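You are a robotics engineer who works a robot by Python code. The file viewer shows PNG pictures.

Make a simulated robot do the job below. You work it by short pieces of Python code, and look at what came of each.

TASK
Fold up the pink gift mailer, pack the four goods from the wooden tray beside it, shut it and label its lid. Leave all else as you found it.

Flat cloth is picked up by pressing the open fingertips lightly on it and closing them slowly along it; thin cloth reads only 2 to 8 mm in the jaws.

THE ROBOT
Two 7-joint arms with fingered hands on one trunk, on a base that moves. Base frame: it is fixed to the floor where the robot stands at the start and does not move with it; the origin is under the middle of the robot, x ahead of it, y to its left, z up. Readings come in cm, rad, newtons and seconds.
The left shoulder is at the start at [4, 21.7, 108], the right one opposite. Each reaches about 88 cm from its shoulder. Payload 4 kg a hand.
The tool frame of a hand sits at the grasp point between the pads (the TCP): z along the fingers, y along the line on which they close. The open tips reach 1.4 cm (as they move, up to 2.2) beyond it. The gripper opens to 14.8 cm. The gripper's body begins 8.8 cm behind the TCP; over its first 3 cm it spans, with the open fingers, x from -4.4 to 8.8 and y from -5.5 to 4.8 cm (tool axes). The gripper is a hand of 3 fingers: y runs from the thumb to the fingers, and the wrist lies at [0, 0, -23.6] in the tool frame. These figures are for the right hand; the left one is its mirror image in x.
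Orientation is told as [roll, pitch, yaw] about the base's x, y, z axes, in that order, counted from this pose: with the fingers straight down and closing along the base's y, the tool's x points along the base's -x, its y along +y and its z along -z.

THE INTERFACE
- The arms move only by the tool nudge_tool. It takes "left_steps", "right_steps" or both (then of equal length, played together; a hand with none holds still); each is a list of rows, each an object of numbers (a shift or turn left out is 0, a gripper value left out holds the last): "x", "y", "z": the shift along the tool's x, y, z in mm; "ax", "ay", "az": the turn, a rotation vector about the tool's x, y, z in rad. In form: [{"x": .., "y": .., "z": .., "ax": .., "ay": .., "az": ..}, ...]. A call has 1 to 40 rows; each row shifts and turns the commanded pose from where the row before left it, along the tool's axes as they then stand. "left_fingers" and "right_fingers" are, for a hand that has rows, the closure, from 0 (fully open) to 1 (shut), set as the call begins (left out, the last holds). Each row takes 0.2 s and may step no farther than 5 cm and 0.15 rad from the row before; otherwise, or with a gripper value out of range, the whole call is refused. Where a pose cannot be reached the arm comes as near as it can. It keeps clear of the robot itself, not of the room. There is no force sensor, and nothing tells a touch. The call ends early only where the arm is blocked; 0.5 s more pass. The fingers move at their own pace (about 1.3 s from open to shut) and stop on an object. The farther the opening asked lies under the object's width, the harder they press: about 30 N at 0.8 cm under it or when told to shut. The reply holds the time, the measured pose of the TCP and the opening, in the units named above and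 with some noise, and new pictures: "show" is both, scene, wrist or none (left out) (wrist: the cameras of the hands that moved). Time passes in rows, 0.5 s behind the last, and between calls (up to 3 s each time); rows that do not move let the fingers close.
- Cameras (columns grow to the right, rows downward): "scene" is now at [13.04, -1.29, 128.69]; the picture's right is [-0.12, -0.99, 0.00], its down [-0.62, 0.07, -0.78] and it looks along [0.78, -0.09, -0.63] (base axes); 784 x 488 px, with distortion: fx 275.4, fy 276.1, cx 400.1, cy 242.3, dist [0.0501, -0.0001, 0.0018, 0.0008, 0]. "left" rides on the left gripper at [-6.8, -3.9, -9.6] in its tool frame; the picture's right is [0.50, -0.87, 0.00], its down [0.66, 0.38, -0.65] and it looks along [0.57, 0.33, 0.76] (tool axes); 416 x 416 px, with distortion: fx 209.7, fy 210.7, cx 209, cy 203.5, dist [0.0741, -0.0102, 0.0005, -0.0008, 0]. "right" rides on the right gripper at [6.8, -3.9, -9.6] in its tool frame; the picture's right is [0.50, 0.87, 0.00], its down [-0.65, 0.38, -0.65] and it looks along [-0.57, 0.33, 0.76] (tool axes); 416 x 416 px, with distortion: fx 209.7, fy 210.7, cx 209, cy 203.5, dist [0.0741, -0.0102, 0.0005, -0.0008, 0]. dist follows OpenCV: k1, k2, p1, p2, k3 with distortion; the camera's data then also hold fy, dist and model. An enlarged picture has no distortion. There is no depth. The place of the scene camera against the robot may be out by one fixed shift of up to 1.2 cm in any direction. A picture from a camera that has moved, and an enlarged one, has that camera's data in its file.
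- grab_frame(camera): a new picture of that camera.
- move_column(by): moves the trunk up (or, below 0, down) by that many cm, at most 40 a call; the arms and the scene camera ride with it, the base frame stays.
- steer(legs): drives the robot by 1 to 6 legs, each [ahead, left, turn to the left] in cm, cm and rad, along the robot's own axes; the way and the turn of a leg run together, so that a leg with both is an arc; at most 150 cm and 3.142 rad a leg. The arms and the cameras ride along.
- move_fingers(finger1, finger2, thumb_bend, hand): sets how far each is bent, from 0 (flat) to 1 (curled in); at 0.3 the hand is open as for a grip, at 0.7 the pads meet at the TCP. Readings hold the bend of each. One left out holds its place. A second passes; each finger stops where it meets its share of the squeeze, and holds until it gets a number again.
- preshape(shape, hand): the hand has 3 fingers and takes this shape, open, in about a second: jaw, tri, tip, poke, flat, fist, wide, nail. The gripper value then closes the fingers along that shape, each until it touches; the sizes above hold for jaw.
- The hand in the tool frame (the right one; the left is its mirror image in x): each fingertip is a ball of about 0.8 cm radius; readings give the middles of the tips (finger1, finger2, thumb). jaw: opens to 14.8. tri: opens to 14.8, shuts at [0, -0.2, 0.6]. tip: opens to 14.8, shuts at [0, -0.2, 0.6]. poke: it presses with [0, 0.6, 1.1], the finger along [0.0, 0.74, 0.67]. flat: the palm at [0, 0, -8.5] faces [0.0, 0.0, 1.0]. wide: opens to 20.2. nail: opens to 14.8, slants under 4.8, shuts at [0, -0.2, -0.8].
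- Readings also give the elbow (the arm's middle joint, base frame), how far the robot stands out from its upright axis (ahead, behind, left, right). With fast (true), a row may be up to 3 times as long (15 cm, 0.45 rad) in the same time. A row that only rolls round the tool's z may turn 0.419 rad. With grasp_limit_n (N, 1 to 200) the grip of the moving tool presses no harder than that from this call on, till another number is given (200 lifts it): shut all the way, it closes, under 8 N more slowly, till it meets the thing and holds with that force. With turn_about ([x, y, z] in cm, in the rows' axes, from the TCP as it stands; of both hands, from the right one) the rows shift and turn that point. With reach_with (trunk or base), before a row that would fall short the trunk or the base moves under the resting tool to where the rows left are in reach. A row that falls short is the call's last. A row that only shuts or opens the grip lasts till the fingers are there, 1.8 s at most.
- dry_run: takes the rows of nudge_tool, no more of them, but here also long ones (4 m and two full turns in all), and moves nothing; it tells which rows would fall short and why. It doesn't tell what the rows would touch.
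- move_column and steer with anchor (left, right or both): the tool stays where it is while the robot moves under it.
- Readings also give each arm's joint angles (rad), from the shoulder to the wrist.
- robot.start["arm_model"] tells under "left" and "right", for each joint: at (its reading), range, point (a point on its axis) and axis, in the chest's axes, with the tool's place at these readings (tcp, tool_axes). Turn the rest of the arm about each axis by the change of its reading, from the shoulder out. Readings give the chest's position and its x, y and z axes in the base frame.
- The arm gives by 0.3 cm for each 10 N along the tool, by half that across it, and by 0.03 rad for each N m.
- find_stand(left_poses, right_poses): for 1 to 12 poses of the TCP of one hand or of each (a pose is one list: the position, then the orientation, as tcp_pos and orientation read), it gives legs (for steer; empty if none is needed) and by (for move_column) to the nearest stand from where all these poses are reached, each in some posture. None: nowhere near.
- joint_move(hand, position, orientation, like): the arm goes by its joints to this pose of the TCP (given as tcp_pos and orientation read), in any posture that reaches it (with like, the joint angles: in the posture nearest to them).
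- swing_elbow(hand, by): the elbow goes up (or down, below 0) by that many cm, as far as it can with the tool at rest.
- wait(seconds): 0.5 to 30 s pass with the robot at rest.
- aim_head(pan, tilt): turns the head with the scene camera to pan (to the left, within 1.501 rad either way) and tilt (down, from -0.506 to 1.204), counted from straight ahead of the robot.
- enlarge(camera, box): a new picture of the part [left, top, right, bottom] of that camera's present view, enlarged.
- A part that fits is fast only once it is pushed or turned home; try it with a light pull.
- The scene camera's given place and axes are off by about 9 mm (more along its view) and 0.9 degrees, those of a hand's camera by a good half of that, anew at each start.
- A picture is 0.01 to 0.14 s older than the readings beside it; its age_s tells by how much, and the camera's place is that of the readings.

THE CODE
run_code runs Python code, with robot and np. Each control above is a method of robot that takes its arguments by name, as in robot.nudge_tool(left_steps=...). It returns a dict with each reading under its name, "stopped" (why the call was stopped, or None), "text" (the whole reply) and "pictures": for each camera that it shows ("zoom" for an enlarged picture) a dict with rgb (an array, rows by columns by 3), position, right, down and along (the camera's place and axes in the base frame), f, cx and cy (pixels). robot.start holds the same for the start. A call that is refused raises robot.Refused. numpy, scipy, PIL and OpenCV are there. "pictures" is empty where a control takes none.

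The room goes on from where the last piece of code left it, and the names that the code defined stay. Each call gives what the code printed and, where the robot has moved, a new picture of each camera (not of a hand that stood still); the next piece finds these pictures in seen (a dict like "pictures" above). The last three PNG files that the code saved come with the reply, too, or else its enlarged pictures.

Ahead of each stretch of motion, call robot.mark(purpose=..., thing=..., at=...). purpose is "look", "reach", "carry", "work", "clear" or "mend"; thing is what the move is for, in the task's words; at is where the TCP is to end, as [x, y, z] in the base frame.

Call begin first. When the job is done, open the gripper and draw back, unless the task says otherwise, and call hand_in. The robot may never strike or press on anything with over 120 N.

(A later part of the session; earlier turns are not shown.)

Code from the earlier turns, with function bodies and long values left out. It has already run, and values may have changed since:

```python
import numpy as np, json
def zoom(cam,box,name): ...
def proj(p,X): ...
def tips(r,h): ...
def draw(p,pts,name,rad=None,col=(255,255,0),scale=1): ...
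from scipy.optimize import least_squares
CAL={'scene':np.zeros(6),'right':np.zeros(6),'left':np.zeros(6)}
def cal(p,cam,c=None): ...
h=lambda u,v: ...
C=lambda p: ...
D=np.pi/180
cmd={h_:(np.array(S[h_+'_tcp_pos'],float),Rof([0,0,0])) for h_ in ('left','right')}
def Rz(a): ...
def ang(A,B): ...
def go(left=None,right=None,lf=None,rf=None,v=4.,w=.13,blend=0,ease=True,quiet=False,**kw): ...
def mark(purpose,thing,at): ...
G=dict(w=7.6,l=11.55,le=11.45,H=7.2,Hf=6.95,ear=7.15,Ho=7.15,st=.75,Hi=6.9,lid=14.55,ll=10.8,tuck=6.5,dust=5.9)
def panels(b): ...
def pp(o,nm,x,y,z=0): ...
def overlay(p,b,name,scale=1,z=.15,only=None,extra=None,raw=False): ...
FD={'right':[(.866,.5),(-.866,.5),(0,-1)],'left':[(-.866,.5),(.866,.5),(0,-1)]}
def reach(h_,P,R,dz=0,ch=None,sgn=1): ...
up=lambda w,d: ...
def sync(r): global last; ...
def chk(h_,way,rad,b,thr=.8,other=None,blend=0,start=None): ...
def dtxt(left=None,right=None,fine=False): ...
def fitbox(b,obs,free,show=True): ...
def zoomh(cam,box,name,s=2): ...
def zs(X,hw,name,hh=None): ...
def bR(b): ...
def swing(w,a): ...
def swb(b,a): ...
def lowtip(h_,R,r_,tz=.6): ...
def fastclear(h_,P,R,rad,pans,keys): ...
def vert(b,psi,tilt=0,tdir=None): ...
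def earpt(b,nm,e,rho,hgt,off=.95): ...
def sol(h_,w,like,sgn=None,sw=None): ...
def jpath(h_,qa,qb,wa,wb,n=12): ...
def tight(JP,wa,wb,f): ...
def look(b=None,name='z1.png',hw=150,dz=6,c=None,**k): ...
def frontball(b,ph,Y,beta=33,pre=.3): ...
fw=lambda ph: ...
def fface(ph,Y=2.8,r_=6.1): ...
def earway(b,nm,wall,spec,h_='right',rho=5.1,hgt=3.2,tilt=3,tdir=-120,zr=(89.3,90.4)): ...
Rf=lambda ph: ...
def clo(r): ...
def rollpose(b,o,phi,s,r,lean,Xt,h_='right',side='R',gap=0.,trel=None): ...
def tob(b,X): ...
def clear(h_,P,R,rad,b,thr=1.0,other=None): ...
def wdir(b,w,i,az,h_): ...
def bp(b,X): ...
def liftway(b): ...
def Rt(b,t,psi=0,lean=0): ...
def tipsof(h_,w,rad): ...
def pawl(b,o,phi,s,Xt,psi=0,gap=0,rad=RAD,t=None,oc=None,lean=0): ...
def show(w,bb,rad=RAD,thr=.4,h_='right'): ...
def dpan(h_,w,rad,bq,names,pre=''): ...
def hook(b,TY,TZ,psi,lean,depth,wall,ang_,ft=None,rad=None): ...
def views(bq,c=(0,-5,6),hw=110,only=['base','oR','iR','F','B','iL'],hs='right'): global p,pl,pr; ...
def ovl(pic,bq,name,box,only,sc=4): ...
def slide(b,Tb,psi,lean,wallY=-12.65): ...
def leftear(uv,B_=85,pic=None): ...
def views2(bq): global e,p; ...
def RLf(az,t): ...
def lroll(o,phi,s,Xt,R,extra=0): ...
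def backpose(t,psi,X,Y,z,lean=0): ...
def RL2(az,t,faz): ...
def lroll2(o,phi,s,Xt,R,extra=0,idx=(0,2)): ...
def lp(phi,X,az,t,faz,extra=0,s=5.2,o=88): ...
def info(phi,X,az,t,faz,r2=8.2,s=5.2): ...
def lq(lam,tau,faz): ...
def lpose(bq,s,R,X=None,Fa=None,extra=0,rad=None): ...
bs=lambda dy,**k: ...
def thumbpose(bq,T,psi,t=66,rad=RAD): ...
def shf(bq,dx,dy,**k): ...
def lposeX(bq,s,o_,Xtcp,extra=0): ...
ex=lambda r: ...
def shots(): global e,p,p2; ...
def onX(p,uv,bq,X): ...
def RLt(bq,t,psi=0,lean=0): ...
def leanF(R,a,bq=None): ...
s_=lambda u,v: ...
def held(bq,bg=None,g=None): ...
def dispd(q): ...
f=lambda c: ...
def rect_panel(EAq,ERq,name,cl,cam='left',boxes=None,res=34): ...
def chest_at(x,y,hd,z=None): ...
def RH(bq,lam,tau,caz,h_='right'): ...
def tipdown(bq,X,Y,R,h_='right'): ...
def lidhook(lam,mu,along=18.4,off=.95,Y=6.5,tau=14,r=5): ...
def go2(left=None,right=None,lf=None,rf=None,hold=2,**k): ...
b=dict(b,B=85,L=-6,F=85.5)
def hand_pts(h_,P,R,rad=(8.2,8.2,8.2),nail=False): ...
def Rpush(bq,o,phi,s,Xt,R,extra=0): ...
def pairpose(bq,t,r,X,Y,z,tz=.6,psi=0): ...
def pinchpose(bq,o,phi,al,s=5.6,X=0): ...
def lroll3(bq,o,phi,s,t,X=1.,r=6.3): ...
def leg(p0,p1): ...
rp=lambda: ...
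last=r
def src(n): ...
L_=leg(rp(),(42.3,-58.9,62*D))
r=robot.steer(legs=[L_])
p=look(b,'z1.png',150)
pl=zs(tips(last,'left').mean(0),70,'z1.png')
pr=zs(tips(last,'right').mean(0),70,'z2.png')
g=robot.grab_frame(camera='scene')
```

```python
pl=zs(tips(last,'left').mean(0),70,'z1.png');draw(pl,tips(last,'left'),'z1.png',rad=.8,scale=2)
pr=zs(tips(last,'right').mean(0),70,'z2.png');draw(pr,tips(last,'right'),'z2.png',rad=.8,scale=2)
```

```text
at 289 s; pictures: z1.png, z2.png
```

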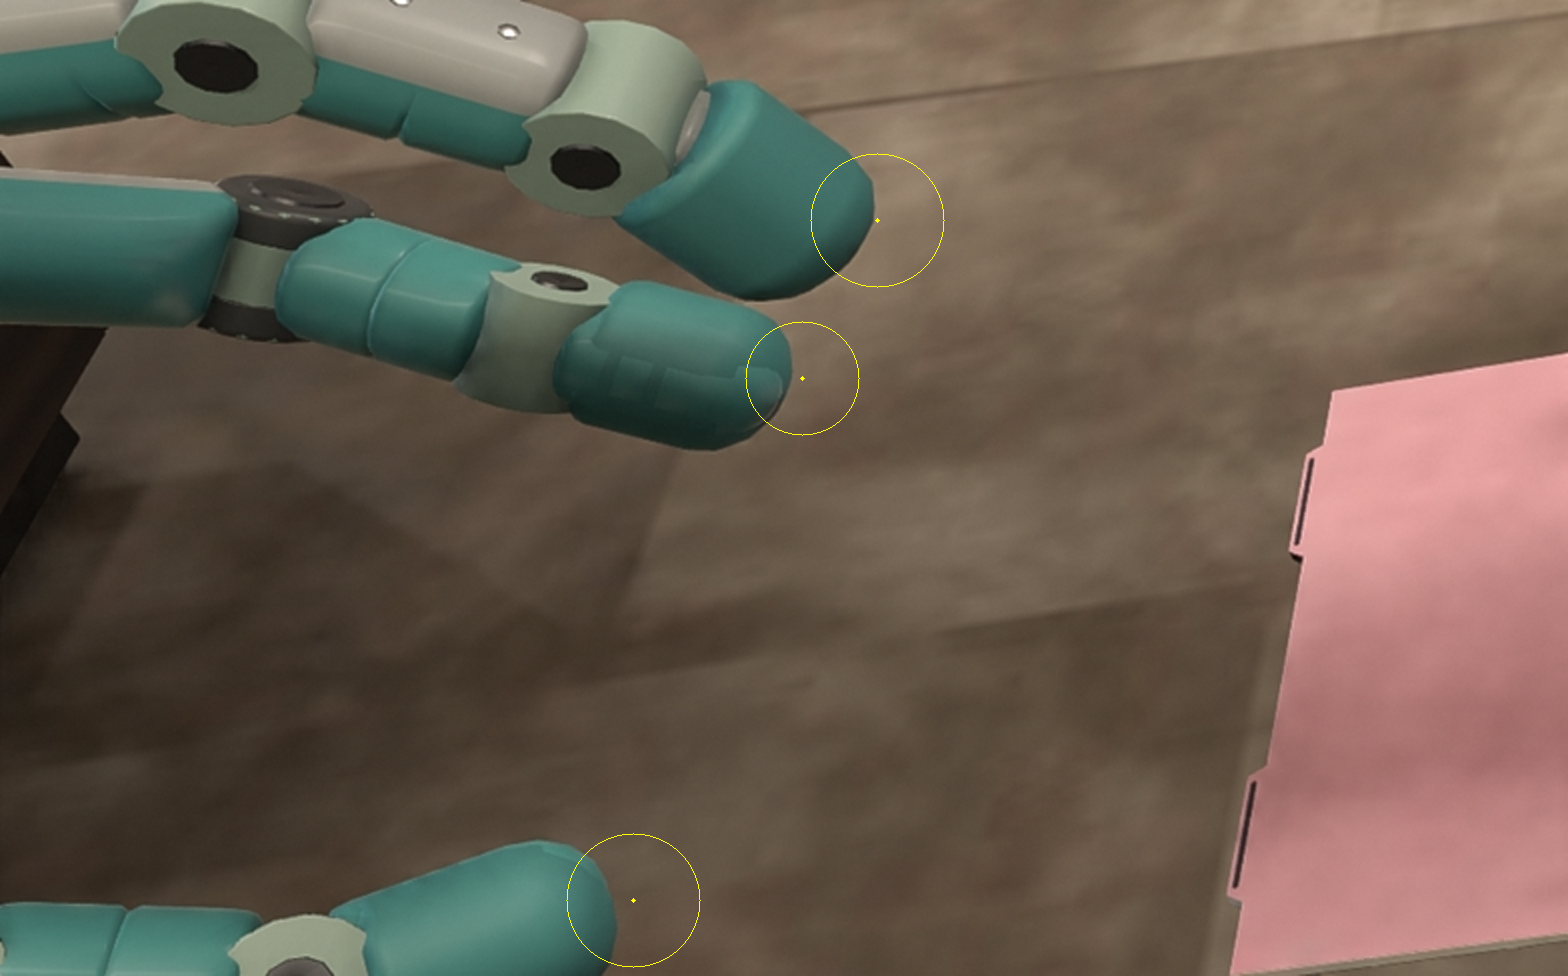

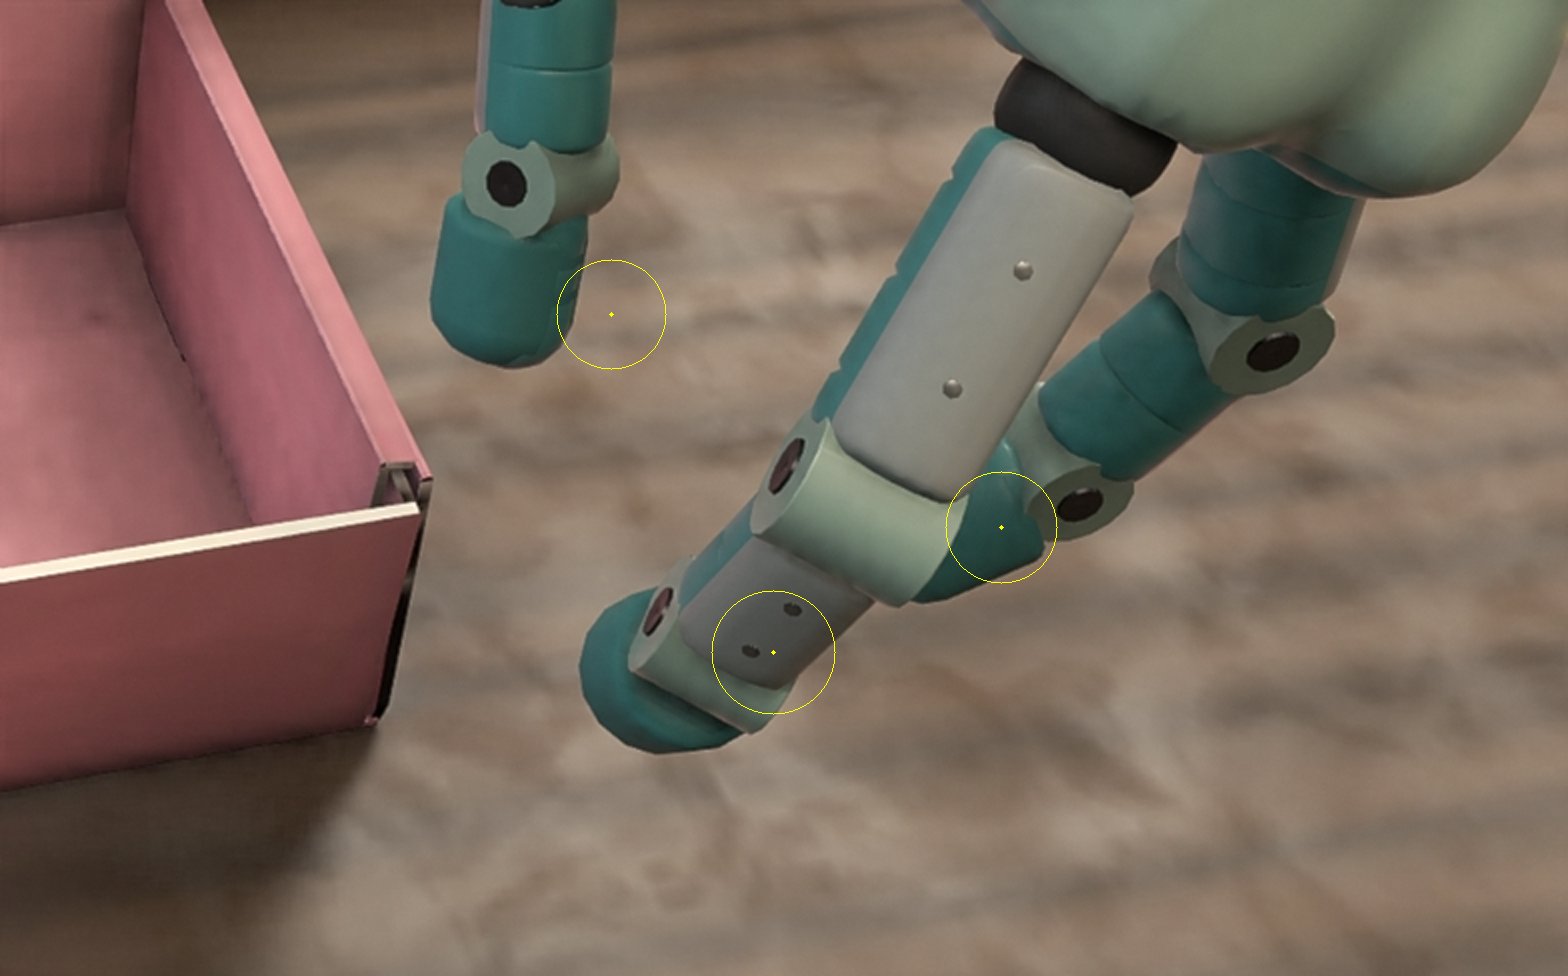

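```python
g=G
obs=[('iL',g['Hi'],7.03,h(105,835),.0),('iL',g['Hi'],-7.03,h(152,562),.15),('base',4.03,11.1,h(501,562),.15),('F',g['Hf'],-g['le'],h(483,680),0),('F',g['Hf'],g['le'],h(1088,579),0),
('eFL',7.15,5.3,h(288,740),0),('eBL',7.15,-5.3,h(307,440),0),('dL',5.9,-11.9,h(282,146),0),('dR',5.9,11.9,h(1089,66),0),('oL',g['Ho'],7.7,h(308,817),0),('oL',g['Ho'],-7.7,h(325,530),.15)]
def shp(p_,d): q=dict(p_);q['position']=np.array(p_['position'])+np.array([d[0],d[1],0]);return q
def ff(x):
    bb=dict(b,yaw=b['yaw']+x[2],F=x[3],B=x[4],L=x[5]);O=panels(bb);q=shp(p,x)
    return np.r_[np.concatenate([proj(q,pp(O,nm,a,c,z))[0]-uv for nm,a,c,uv,z in obs]),x[2]*.5]
s=least_squares(ff,[0,0,0,85.5,85,-6]);print(s.x,np.round(s.fun,1))
dS=s.x[:2]
draw(shp(pl,dS),tips(last,'left'),'z1.png',rad=.8,scale=1);draw(shp(pr,dS),tips(last,'right'),'z2.png',rad=.8,scale=1)
overlay(shp(p,dS),dict(b,yaw=b['yaw']+s.x[2],F=s.x[3],B=s.x[4],L=s.x[5]),'z3.png',2)
```

```text
[ 1.374 -0.096 -0.688 85.295 84.257 -1.774] [ 0.8  0.9  0.6  1.3 -0.7 -0.4 -1.4 -0.2 -2.5  0.9 -1.5  0.5  0.4 -0.1  0.7  0.8 -1.5  0.7  3.3 -1.   2.1 -0.6 -0.3]
at 289 s; pictures: z1.png, z2.png, z3.png
```

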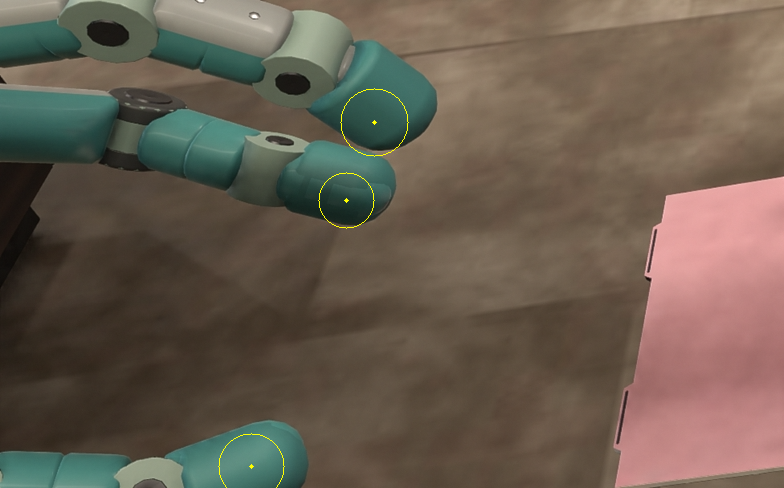

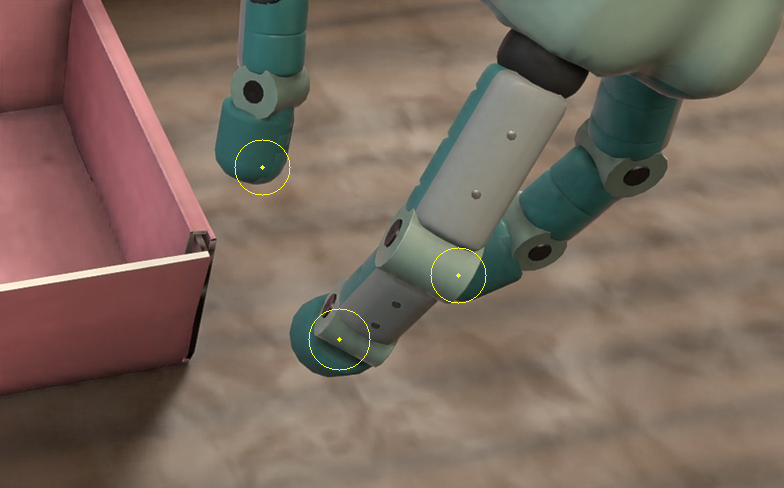

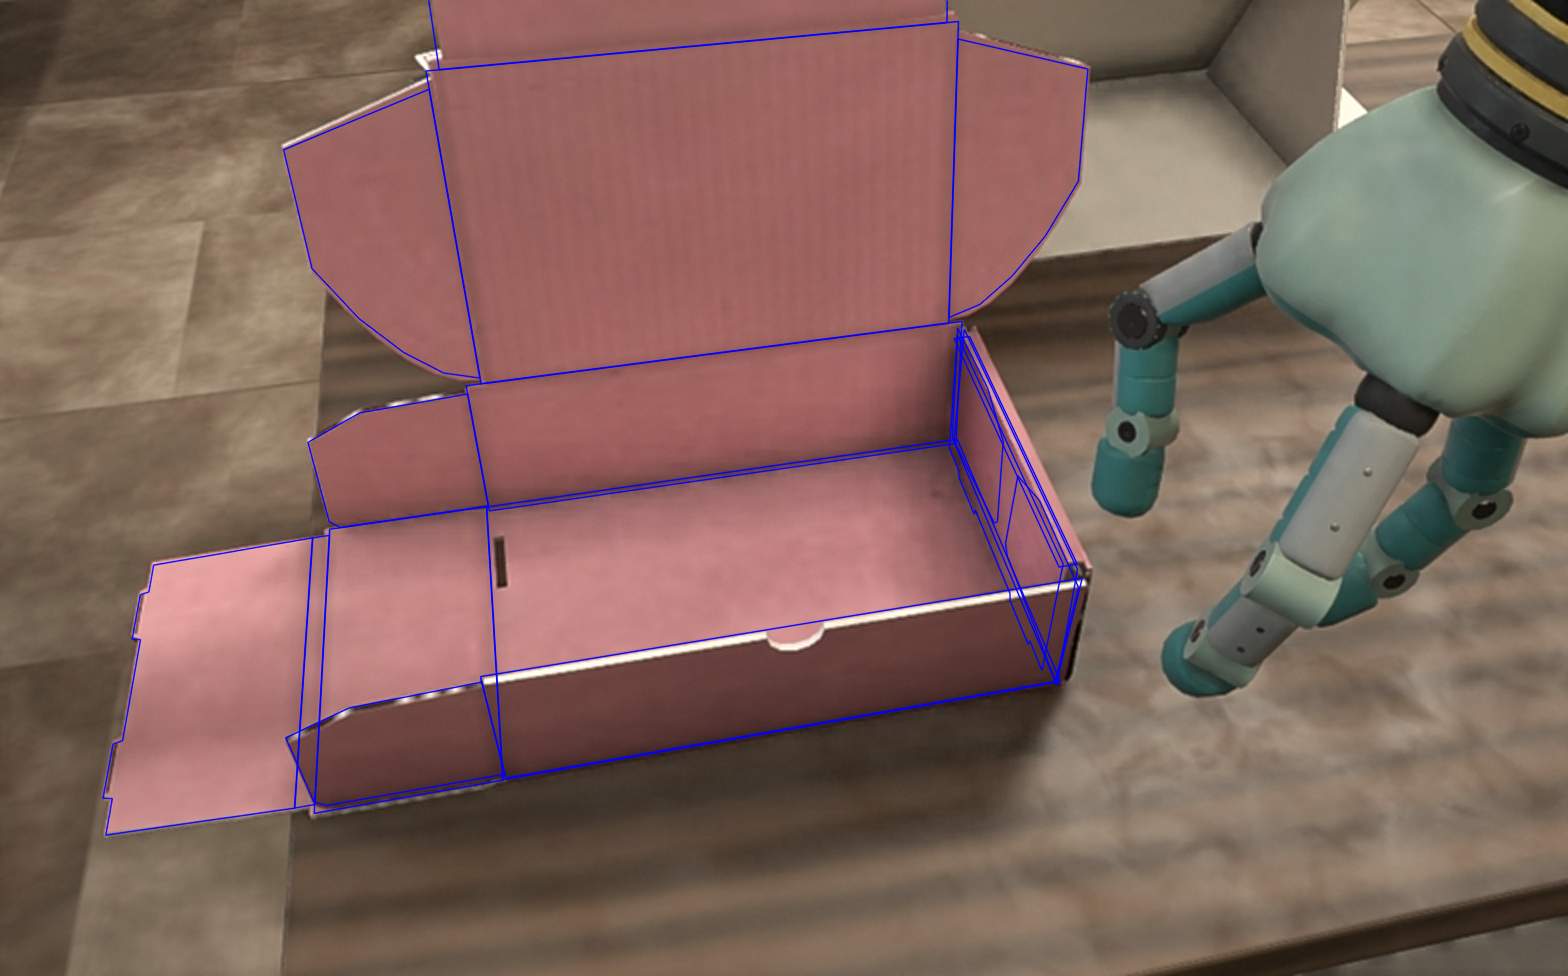

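```python
pS=p
b1=dict(b,yaw=b['yaw']+s.x[2],F=s.x[3],B=s.x[4],L=s.x[5])
pR=cal(zoom('right',[0,0,180,180],'z1.png'),'right');overlay(pR,b1,'z1.png',2,only=['base','F','oL','iL','eFL'])
pL=cal(zoom('left',[216,0,416,200],'z2.png'),'left');overlay(pL,b1,'z2.png',2,only=['base','F','oL','iL','eFL','eBL','B'])
print(pR['rgb'].shape)
```

```text
(416, 416, 3)
at 289 s; pictures: z1.png, z2.png
```

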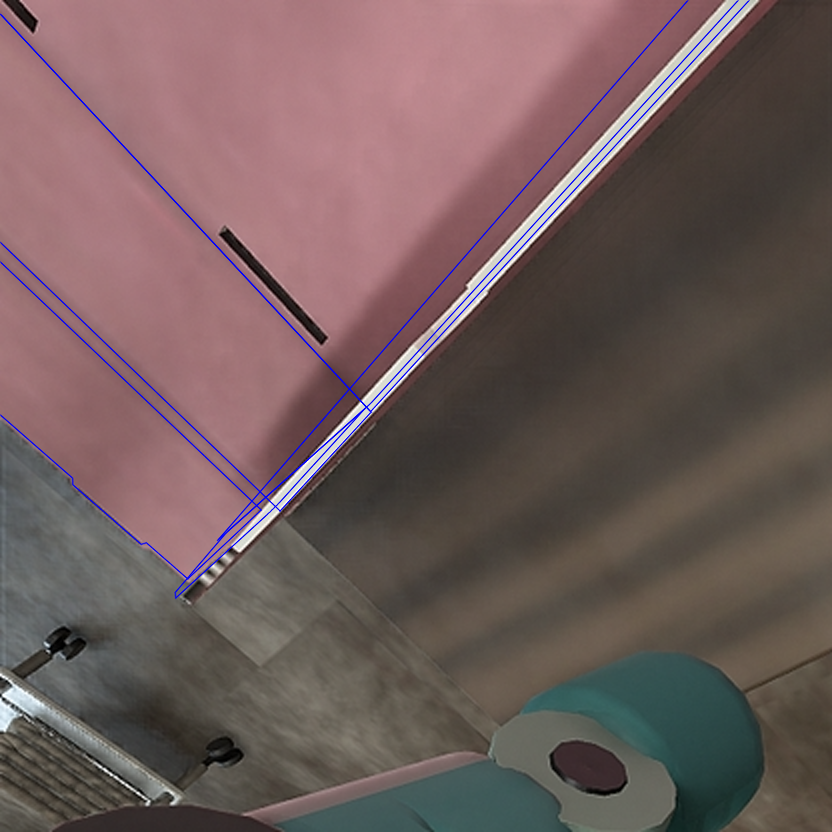

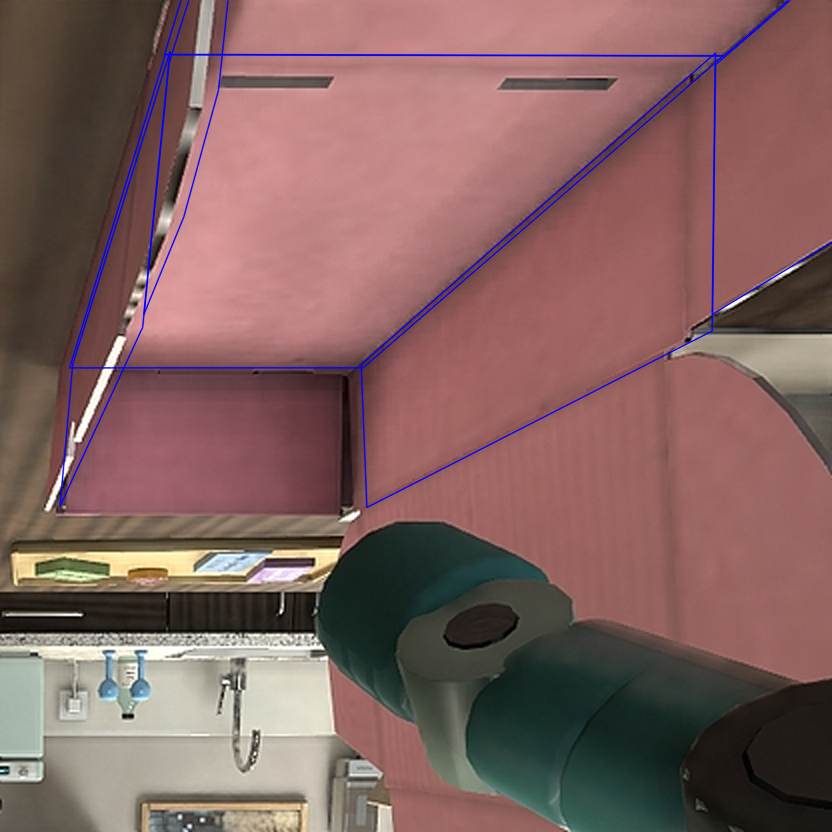

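```python
obsH=[(pR,'base',-4.03,11.1,h(274,286),.15),(pR,'F',g['Hf'],-g['le'],h(478,290),0),(pL,'base',4.03,11.1,h(557,84),.15),(pL,'base',-2.7,11.1,h(331,82),.15),(pL,'F',g['Hf'],g['le'],h(50,510),0),(pL,'B',g['H'],g['le'],h(690,338),0)]
def ff(x):
    bb=dict(b,x=x[6],y=x[7],yaw=b['yaw']+x[2],F=x[3],B=x[4],L=x[5]);O=panels(bb);q=shp(pS,x)
    return np.r_[np.concatenate([proj(q,pp(O,nm,a,c,z))[0]-uv for nm,a,c,uv,z in obs])*.6,np.concatenate([proj(q_,pp(O,nm,a,c,z))[0]-uv for q_,nm,a,c,uv,z in obsH]),x[2]*.5,(x[6]-b['x'])*2,(x[7]-b['y'])*2]
s=least_squares(ff,[1.3,0,0,85.5,85,-6,b['x'],b['y']]);print(s.x,np.round(s.fun,1))
```

```text
[ 4.358 -1.75   8.424 60.175 85.698 15.758 64.845 -3.565] [  9.5   1.   -7.9   4.3  -6.5  -8.7  14.    8.   -0.4 -11.5  13.2  10.   -9.2  -1.5  -9.5  14.6 -15.7  -5.1  11.3  -8.1  -7.3  -2.4   5.9 -59.4 -44.5 112.7
  -0.7  18.6  -3.   30.1  14.   -1.9  -0.3   7.9   4.2   6.6   4.2]
at 289 s; pictures: none, as the robot has not moved
```

```python
O=panels(b1)
for q_,nm,a,c,uv,z in obsH: print(nm,a,c,np.round(proj(q_,pp(O,nm,a,c,z))[0]*2),np.round(np.array(uv)*2))
for nm,a,c in [('eFL',7.15,5.3),('eFL',4.7,6.5),('base',4.03,11.1),('base',-7.68,11.55),('oL',7.15,7.7),('iL',6.9,7.03)]: print(nm,a,c,np.round(proj(pR,pp(O,nm,a,c,0))[0]*2))
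print(pR['position'],tob(b1,pR['position']),tob(b1,pL['position']))
```

```text
base -4.03 11.1 [265. 283.] [274. 286.]
F 7.1 -11.45 [222. 544.] [478. 290.]
base 4.03 11.1 [579.  66.] [556.  84.]
base -2.7 11.1 [339.  65.] [330.  82.]
F 7.1 11.45 [ 56. 505.] [ 50. 510.]
B 7.2 11.45 [716. 329.] [690. 338.]
eFL 7.15 5.3 [180. 601.]
eFL 4.7 6.5 [179. 595.]
base 4.03 11.1 [-37. -51.]
base -7.68 11.55 [373. 408.]
oL 7.15 7.7 [282. 508.]
iL 6.9 7.03 [190. 576.]
[ 77.768 -19.898 111.644] [-11.18 -18.46  25.34] [-13.25  39.56  17.98]
at 289 s; pictures: none, as the robot has not moved
```

```python
obsH[1]=(pR,'F',g['Hf'],-g['le'],h(237,548),0)
s=least_squares(ff,[1.3,0,0,85.5,85,-6,b['x'],b['y']]);print(s.x,np.round(s.fun,1))
```

```text
[ 1.843 -0.395 -0.912 84.871 85.481 -4.011 61.987 -6.013] [ 0.3  0.1  0.6  0.4 -0.4 -0.3 -1.1  0.2 -1.4  1.3 -1.2  0.3  0.4  0.2  0.8  0.2 -0.6  0.6  1.7 -0.8  1.5 -0.6  2.4 -2.5  0.6 -1.4  1.8 -2.4 -2.7 -2.  -0.2
 -1.4  0.1 -0.  -0.5  0.9 -0.6]
at 289 s; pictures: none, as the robot has not moved
```

```python
_cal0=cal
SW=np.array([1.0,.67,0]);TH0=-10
def cal(p,cam,c=None):
    q=_cal0(p,cam,c)
    if cam=='scene':
        az=np.degrees(np.arctan2(p['right'][0],-p['right'][1]));q['position']=q['position']+SW-Rz(az-TH0)@SW
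    return q
p=look(b,'z1.png',150);print(p['position']-pS['position'])
b=fitbox(b,[(p,)+o for o in obs],['x','y','yaw','F','B','L']);BOX=b
overlay(p,b,'z1.png',2,extra=tips(last,'right'))
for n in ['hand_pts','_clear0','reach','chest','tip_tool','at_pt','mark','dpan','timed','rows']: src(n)
```

```text
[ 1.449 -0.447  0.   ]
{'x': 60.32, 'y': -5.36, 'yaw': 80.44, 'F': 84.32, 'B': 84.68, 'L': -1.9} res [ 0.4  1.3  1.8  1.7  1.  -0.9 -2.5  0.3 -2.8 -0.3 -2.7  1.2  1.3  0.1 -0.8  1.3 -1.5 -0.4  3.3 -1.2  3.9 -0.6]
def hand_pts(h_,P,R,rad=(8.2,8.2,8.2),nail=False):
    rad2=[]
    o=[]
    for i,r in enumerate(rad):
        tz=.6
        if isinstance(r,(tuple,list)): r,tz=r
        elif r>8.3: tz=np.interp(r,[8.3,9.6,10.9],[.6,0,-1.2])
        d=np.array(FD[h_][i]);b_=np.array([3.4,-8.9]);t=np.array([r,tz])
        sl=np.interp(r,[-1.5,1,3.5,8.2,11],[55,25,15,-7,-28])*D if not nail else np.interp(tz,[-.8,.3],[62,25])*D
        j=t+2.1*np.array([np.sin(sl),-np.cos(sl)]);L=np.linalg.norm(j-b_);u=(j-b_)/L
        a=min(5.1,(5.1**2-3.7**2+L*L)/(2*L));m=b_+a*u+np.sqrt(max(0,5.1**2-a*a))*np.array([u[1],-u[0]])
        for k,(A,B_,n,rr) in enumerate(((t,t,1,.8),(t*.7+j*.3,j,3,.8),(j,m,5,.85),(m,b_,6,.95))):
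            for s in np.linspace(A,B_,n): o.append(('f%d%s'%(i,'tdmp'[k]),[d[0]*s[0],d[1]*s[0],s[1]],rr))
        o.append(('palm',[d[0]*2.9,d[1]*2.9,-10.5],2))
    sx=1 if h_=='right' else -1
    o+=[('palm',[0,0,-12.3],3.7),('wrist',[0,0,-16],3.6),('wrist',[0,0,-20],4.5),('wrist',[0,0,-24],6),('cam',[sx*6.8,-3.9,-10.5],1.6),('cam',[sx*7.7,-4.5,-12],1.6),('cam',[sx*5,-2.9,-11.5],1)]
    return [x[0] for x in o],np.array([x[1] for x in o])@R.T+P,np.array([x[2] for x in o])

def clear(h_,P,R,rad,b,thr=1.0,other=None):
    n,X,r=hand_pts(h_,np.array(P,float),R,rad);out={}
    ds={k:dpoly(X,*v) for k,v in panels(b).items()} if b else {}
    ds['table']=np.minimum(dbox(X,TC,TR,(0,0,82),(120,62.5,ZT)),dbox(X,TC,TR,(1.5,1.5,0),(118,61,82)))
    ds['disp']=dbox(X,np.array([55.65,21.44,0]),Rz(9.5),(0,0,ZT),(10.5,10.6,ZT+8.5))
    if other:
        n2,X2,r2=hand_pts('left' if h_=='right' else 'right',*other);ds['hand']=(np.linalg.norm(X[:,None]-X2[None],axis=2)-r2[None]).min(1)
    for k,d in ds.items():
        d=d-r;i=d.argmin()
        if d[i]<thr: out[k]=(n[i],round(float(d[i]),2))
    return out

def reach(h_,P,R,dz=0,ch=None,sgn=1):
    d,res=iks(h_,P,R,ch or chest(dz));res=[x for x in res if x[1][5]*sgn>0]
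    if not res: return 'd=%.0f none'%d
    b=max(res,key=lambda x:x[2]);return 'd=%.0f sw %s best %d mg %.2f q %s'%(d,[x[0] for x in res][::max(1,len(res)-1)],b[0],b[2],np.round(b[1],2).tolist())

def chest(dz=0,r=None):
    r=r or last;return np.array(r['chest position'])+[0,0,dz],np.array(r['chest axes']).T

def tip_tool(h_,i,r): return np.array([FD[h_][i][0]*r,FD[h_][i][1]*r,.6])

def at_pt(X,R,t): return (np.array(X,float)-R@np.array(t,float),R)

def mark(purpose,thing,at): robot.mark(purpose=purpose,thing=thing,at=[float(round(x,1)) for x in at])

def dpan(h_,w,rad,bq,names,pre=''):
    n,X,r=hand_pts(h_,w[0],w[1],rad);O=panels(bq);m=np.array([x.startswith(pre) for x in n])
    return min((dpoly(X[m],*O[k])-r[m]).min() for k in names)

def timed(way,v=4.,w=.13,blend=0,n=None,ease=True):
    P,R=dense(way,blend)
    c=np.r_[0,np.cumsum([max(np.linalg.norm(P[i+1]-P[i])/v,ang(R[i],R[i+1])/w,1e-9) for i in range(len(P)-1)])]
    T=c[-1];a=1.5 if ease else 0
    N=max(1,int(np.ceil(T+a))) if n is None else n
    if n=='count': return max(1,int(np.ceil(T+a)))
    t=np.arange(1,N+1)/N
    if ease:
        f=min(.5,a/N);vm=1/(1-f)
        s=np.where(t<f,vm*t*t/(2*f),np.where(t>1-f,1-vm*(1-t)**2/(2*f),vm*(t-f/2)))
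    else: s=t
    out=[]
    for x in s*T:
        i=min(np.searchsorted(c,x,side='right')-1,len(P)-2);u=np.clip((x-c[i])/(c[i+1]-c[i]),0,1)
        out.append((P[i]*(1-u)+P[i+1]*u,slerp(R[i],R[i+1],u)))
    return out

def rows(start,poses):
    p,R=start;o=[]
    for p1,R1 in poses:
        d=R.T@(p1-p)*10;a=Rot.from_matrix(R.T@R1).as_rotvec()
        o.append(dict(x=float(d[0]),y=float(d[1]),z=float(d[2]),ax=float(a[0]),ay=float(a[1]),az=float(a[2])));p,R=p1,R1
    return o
at 289 s; pictures: z1.png
```

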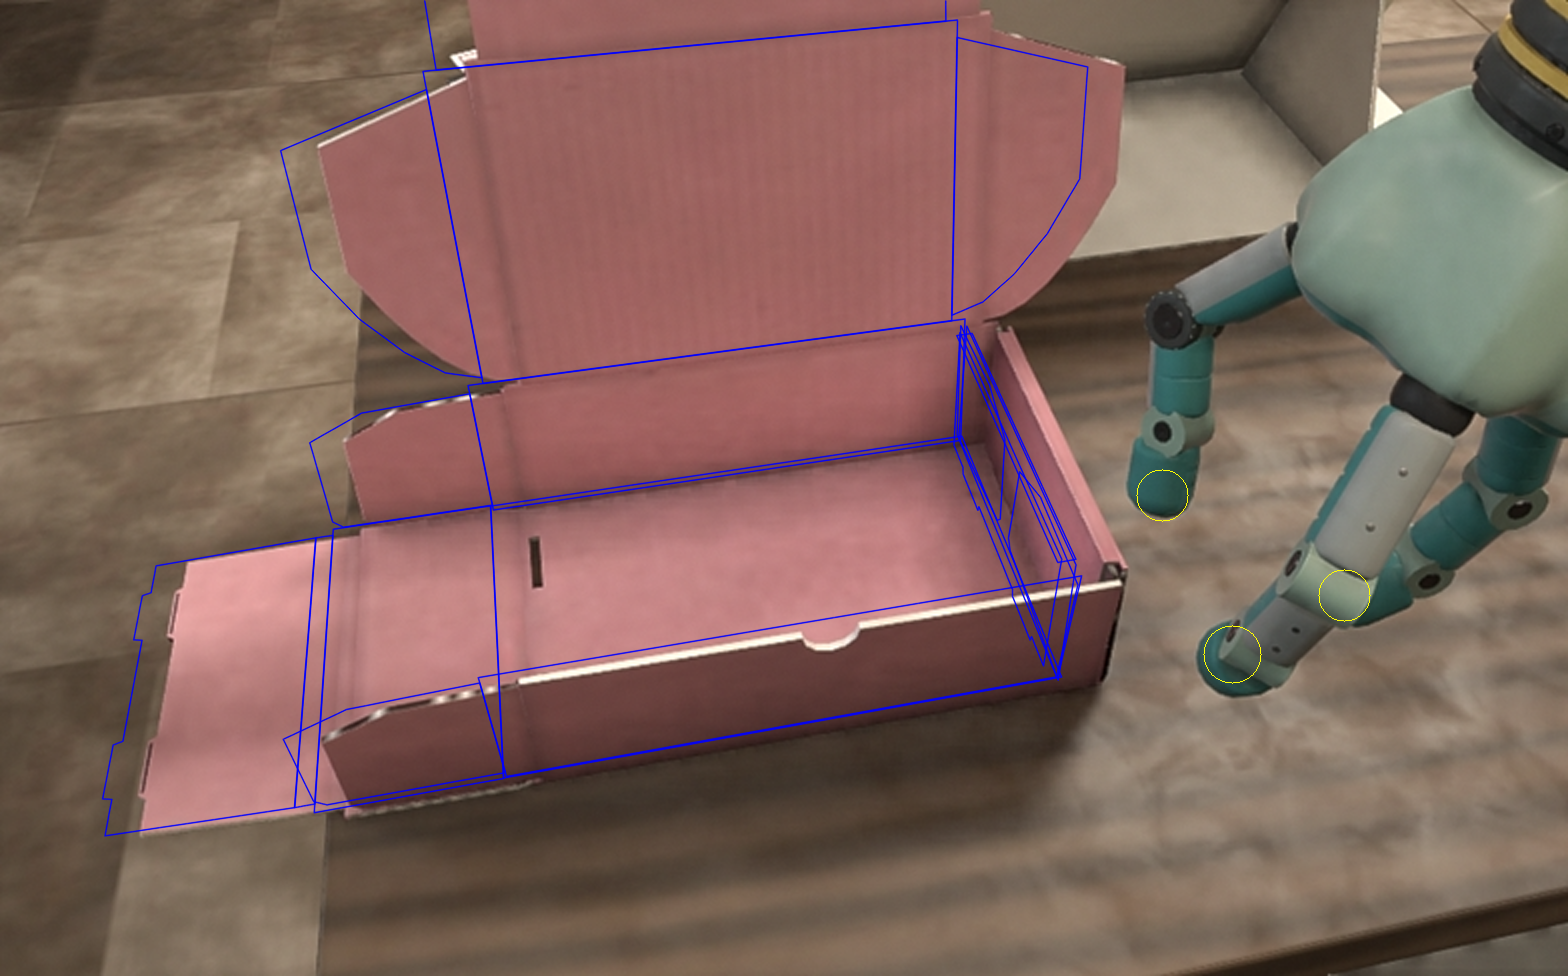

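```python
q=shp(pS,(1.449,-.447))
b=fitbox(b,[(q,)+o for o in obs],['x','y','yaw','F','B','L']);BOX=b
overlay(p,b,'z1.png',2,extra=tips(last,'right'))
Rh=RH(b,2,20,-35);HD=tipdown(b,-1.3,0,Rh)
print('hold',HD[0],clear('right',*HD,(1,1,1),b,3),reach('right',*HD))
way=[up(tipdown(b,-2.5,-3,Rh),15),up(HD,3),HD]
print(ang(cmd['right'][1],Rh),chk('right',way[:2],(2.5,2.5,2.5),b,3,blend=4),dtxt(right=way))
W0=pairpose(b,58,10.9,0,18.2,2.6,-1.2)
print('W0',W0[0],ang(cmd['left'][1],W0[1]),clear('left',*W0,(10.9,)*3,b,3,other=(*HD,(1,1,1))),[np.round(tob(b,W0[0]+W0[1]@np.array([*(np.array(FD['left'][i])*10.9),-1.2])),1) for i in range(3)])
print(dtxt(left=[W0]))
```

```text
{'x': 61.6, 'y': -6.04, 'yaw': 80.01, 'F': 85.3, 'B': 84.26, 'L': -1.78} res [ 0.8  0.9  0.6  1.3 -0.7 -0.4 -1.4 -0.2 -2.5  0.9 -1.5  0.5  0.4 -0.1  0.7  0.8 -1.5  0.7  3.3 -0.9  2.1 -0.6]
hold [61.577 -7.376 88.02 ] {'base': ('f0t', -0.14), 'F': ('f1p', 1.91), 'oR': ('cam', 2.94), 'sR': ('cam', 2.41), 'iR': ('cam', 2.41), 'lid': ('cam', 1.52), 'dR': ('cam', 1.95), 'table': ('f0t', 0.21)} d=57 sw [10, 150] best 90 mg 0.54 q [1.48, 0.14, -1.61, 1.2, -1.82, 1.46, -0.16]
0.02503589674992642 {'lid': ('cam', 1.91, 28, [61.6, -7.4, 91.0]), 'dR': ('cam', 2.3, 28, [61.6, -7.4, 91.0]), 'sR': ('f0p', 2.69, 27, [61.8, -7.5, 92.0]), 'iR': ('f0p', 2.69, 27, [61.8, -7.5, 92.0]), 'F': ('f1m', 2.29, 28, [61.6, -7.4, 91.0]), 'base': ('f0t', 2.35, 28, [61.6, -7.4, 91.0]), 'table': ('f0t', 2.7, 28, [61.6, -7.4, 91.0])} every row is in reach
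W0 [47.526 -3.561 92.886] 0.01505773234843426 {'eFL': ('f0d', 0.09), 'eBL': ('f2d', 0.03), 'oL': ('f2t', 2.18), 'sL': ('f2t', 2.45), 'iL': ('f2t', 2.64), 'table': ('f2t', 2.0)} [array([-9.4, 18.2,  2.6]), array([-0. ,  9.5, 16.5]), array([ 9.4, 18.2,  2.6])]
every row is in reach
at 289 s; pictures: scene, z1.png
```

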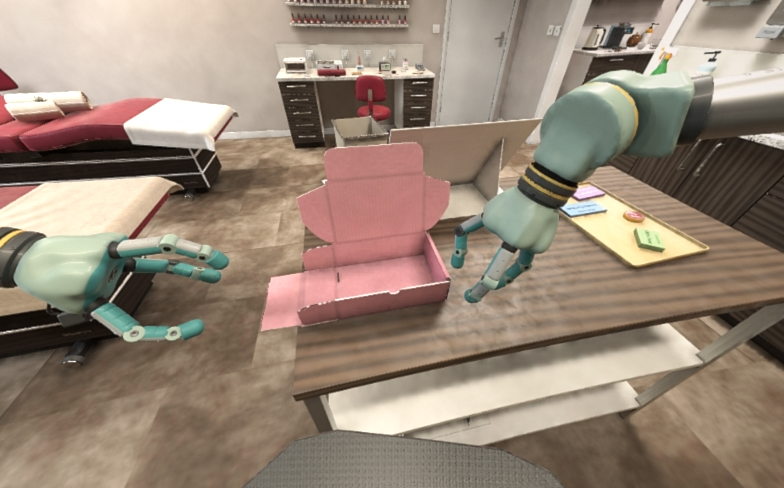

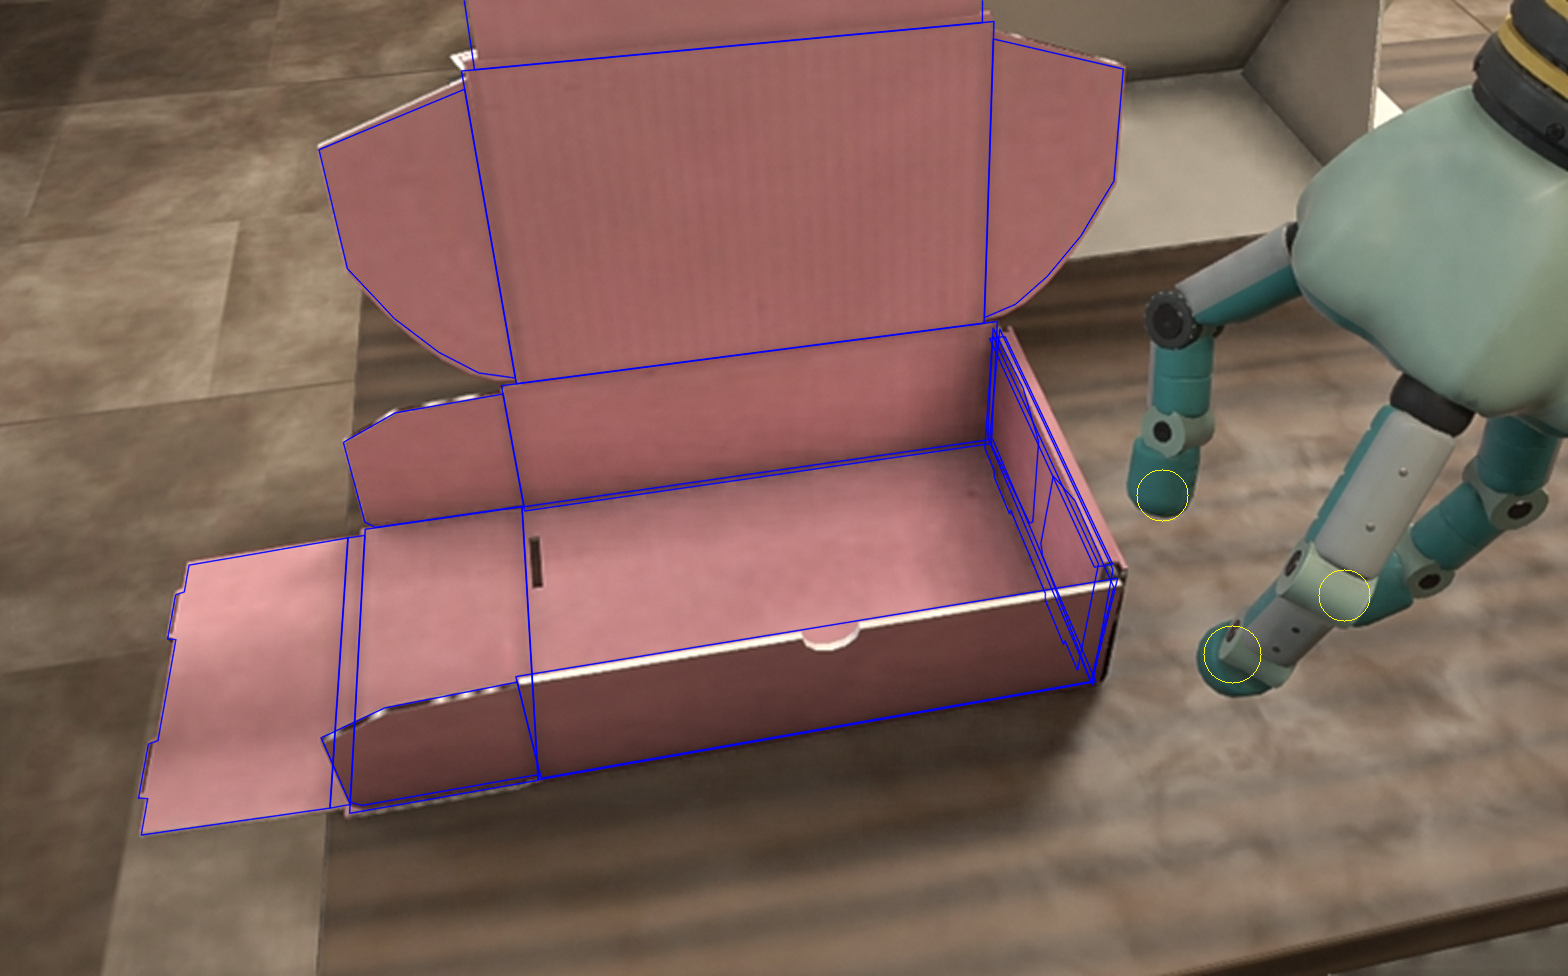

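```python
mark('reach','pink gift mailer',up(HD,2.5)[0])
r=robot.preshape(shape='wide',hand='left');last=r;print(r['left_fingertips'],r['left_finger_gap'])
Wpre=(W0[0]+bR(b)@np.array([0,5,1.5]),W0[1])
wayR=[up(tipdown(b,-2.5,-3,Rh),15),up(HD,9),up(HD,2.5)]
print(chk('left',[Wpre],(10.9,)*3,b,2.5),chk('right',wayR,(2.5,)*3,b,2.0,blend=5))
go(left=[Wpre],right=wayR,rf=1.0,blend=5,v=3.5)
p=look(b,'z1.png',150,extra=np.r_[tips(last,'left'),tips(last,'right')])
pR=zoomh('right',[0,0,416,416],'z2.png');overlay(pR,b,'z2.png',2)
pL=zoomh('left',[0,0,416,416],'z3.png');overlay(pL,b,'z3.png',2)
```

```text
[[-9.36, 5.36, -1.11], [9.4, 5.4, -1.1], [-0.02, -10.7, -0.96]] 18.1
{} {'lid': ('cam', 1.85, 28, [61.6, -7.4, 90.5]), 'base': ('f0t', 1.85, 28, [61.6, -7.4, 90.5]), 'F': ('f1p', 1.96, 28, [61.6, -7.4, 90.5])}
left tcp [42.62 -2.63 94.4 ] err [0.018 0.064 0.014] rot [-0.001 -0.001  0.004] gap 20.04 bend [0.05, 0.04, 0.0]
   tips [[37.22, -11.37, 90.38], [47.38, -3.46, 104.45], [40.32, 7.28, 90.52]] q [1.51, 1.236, -1.777, 1.735, 2.751, -0.864, -2.159]
right tcp [61.51 -7.32 90.53] err [-0.067  0.056  0.01 ] rot [ 0.001 -0.004  0.002] gap 0.0 bend [0.71, 0.71, 0.7]
   tips [[61.98, -7.32, 89.79], [60.99, -7.8, 90.05], [61.22, -6.8, 90.15]] q [1.766, 0.091, -2.051, 1.244, -1.244, 1.127, -0.148]
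at 293 s; pictures: scene, right, left, z1.png, z2.png, z3.png
```

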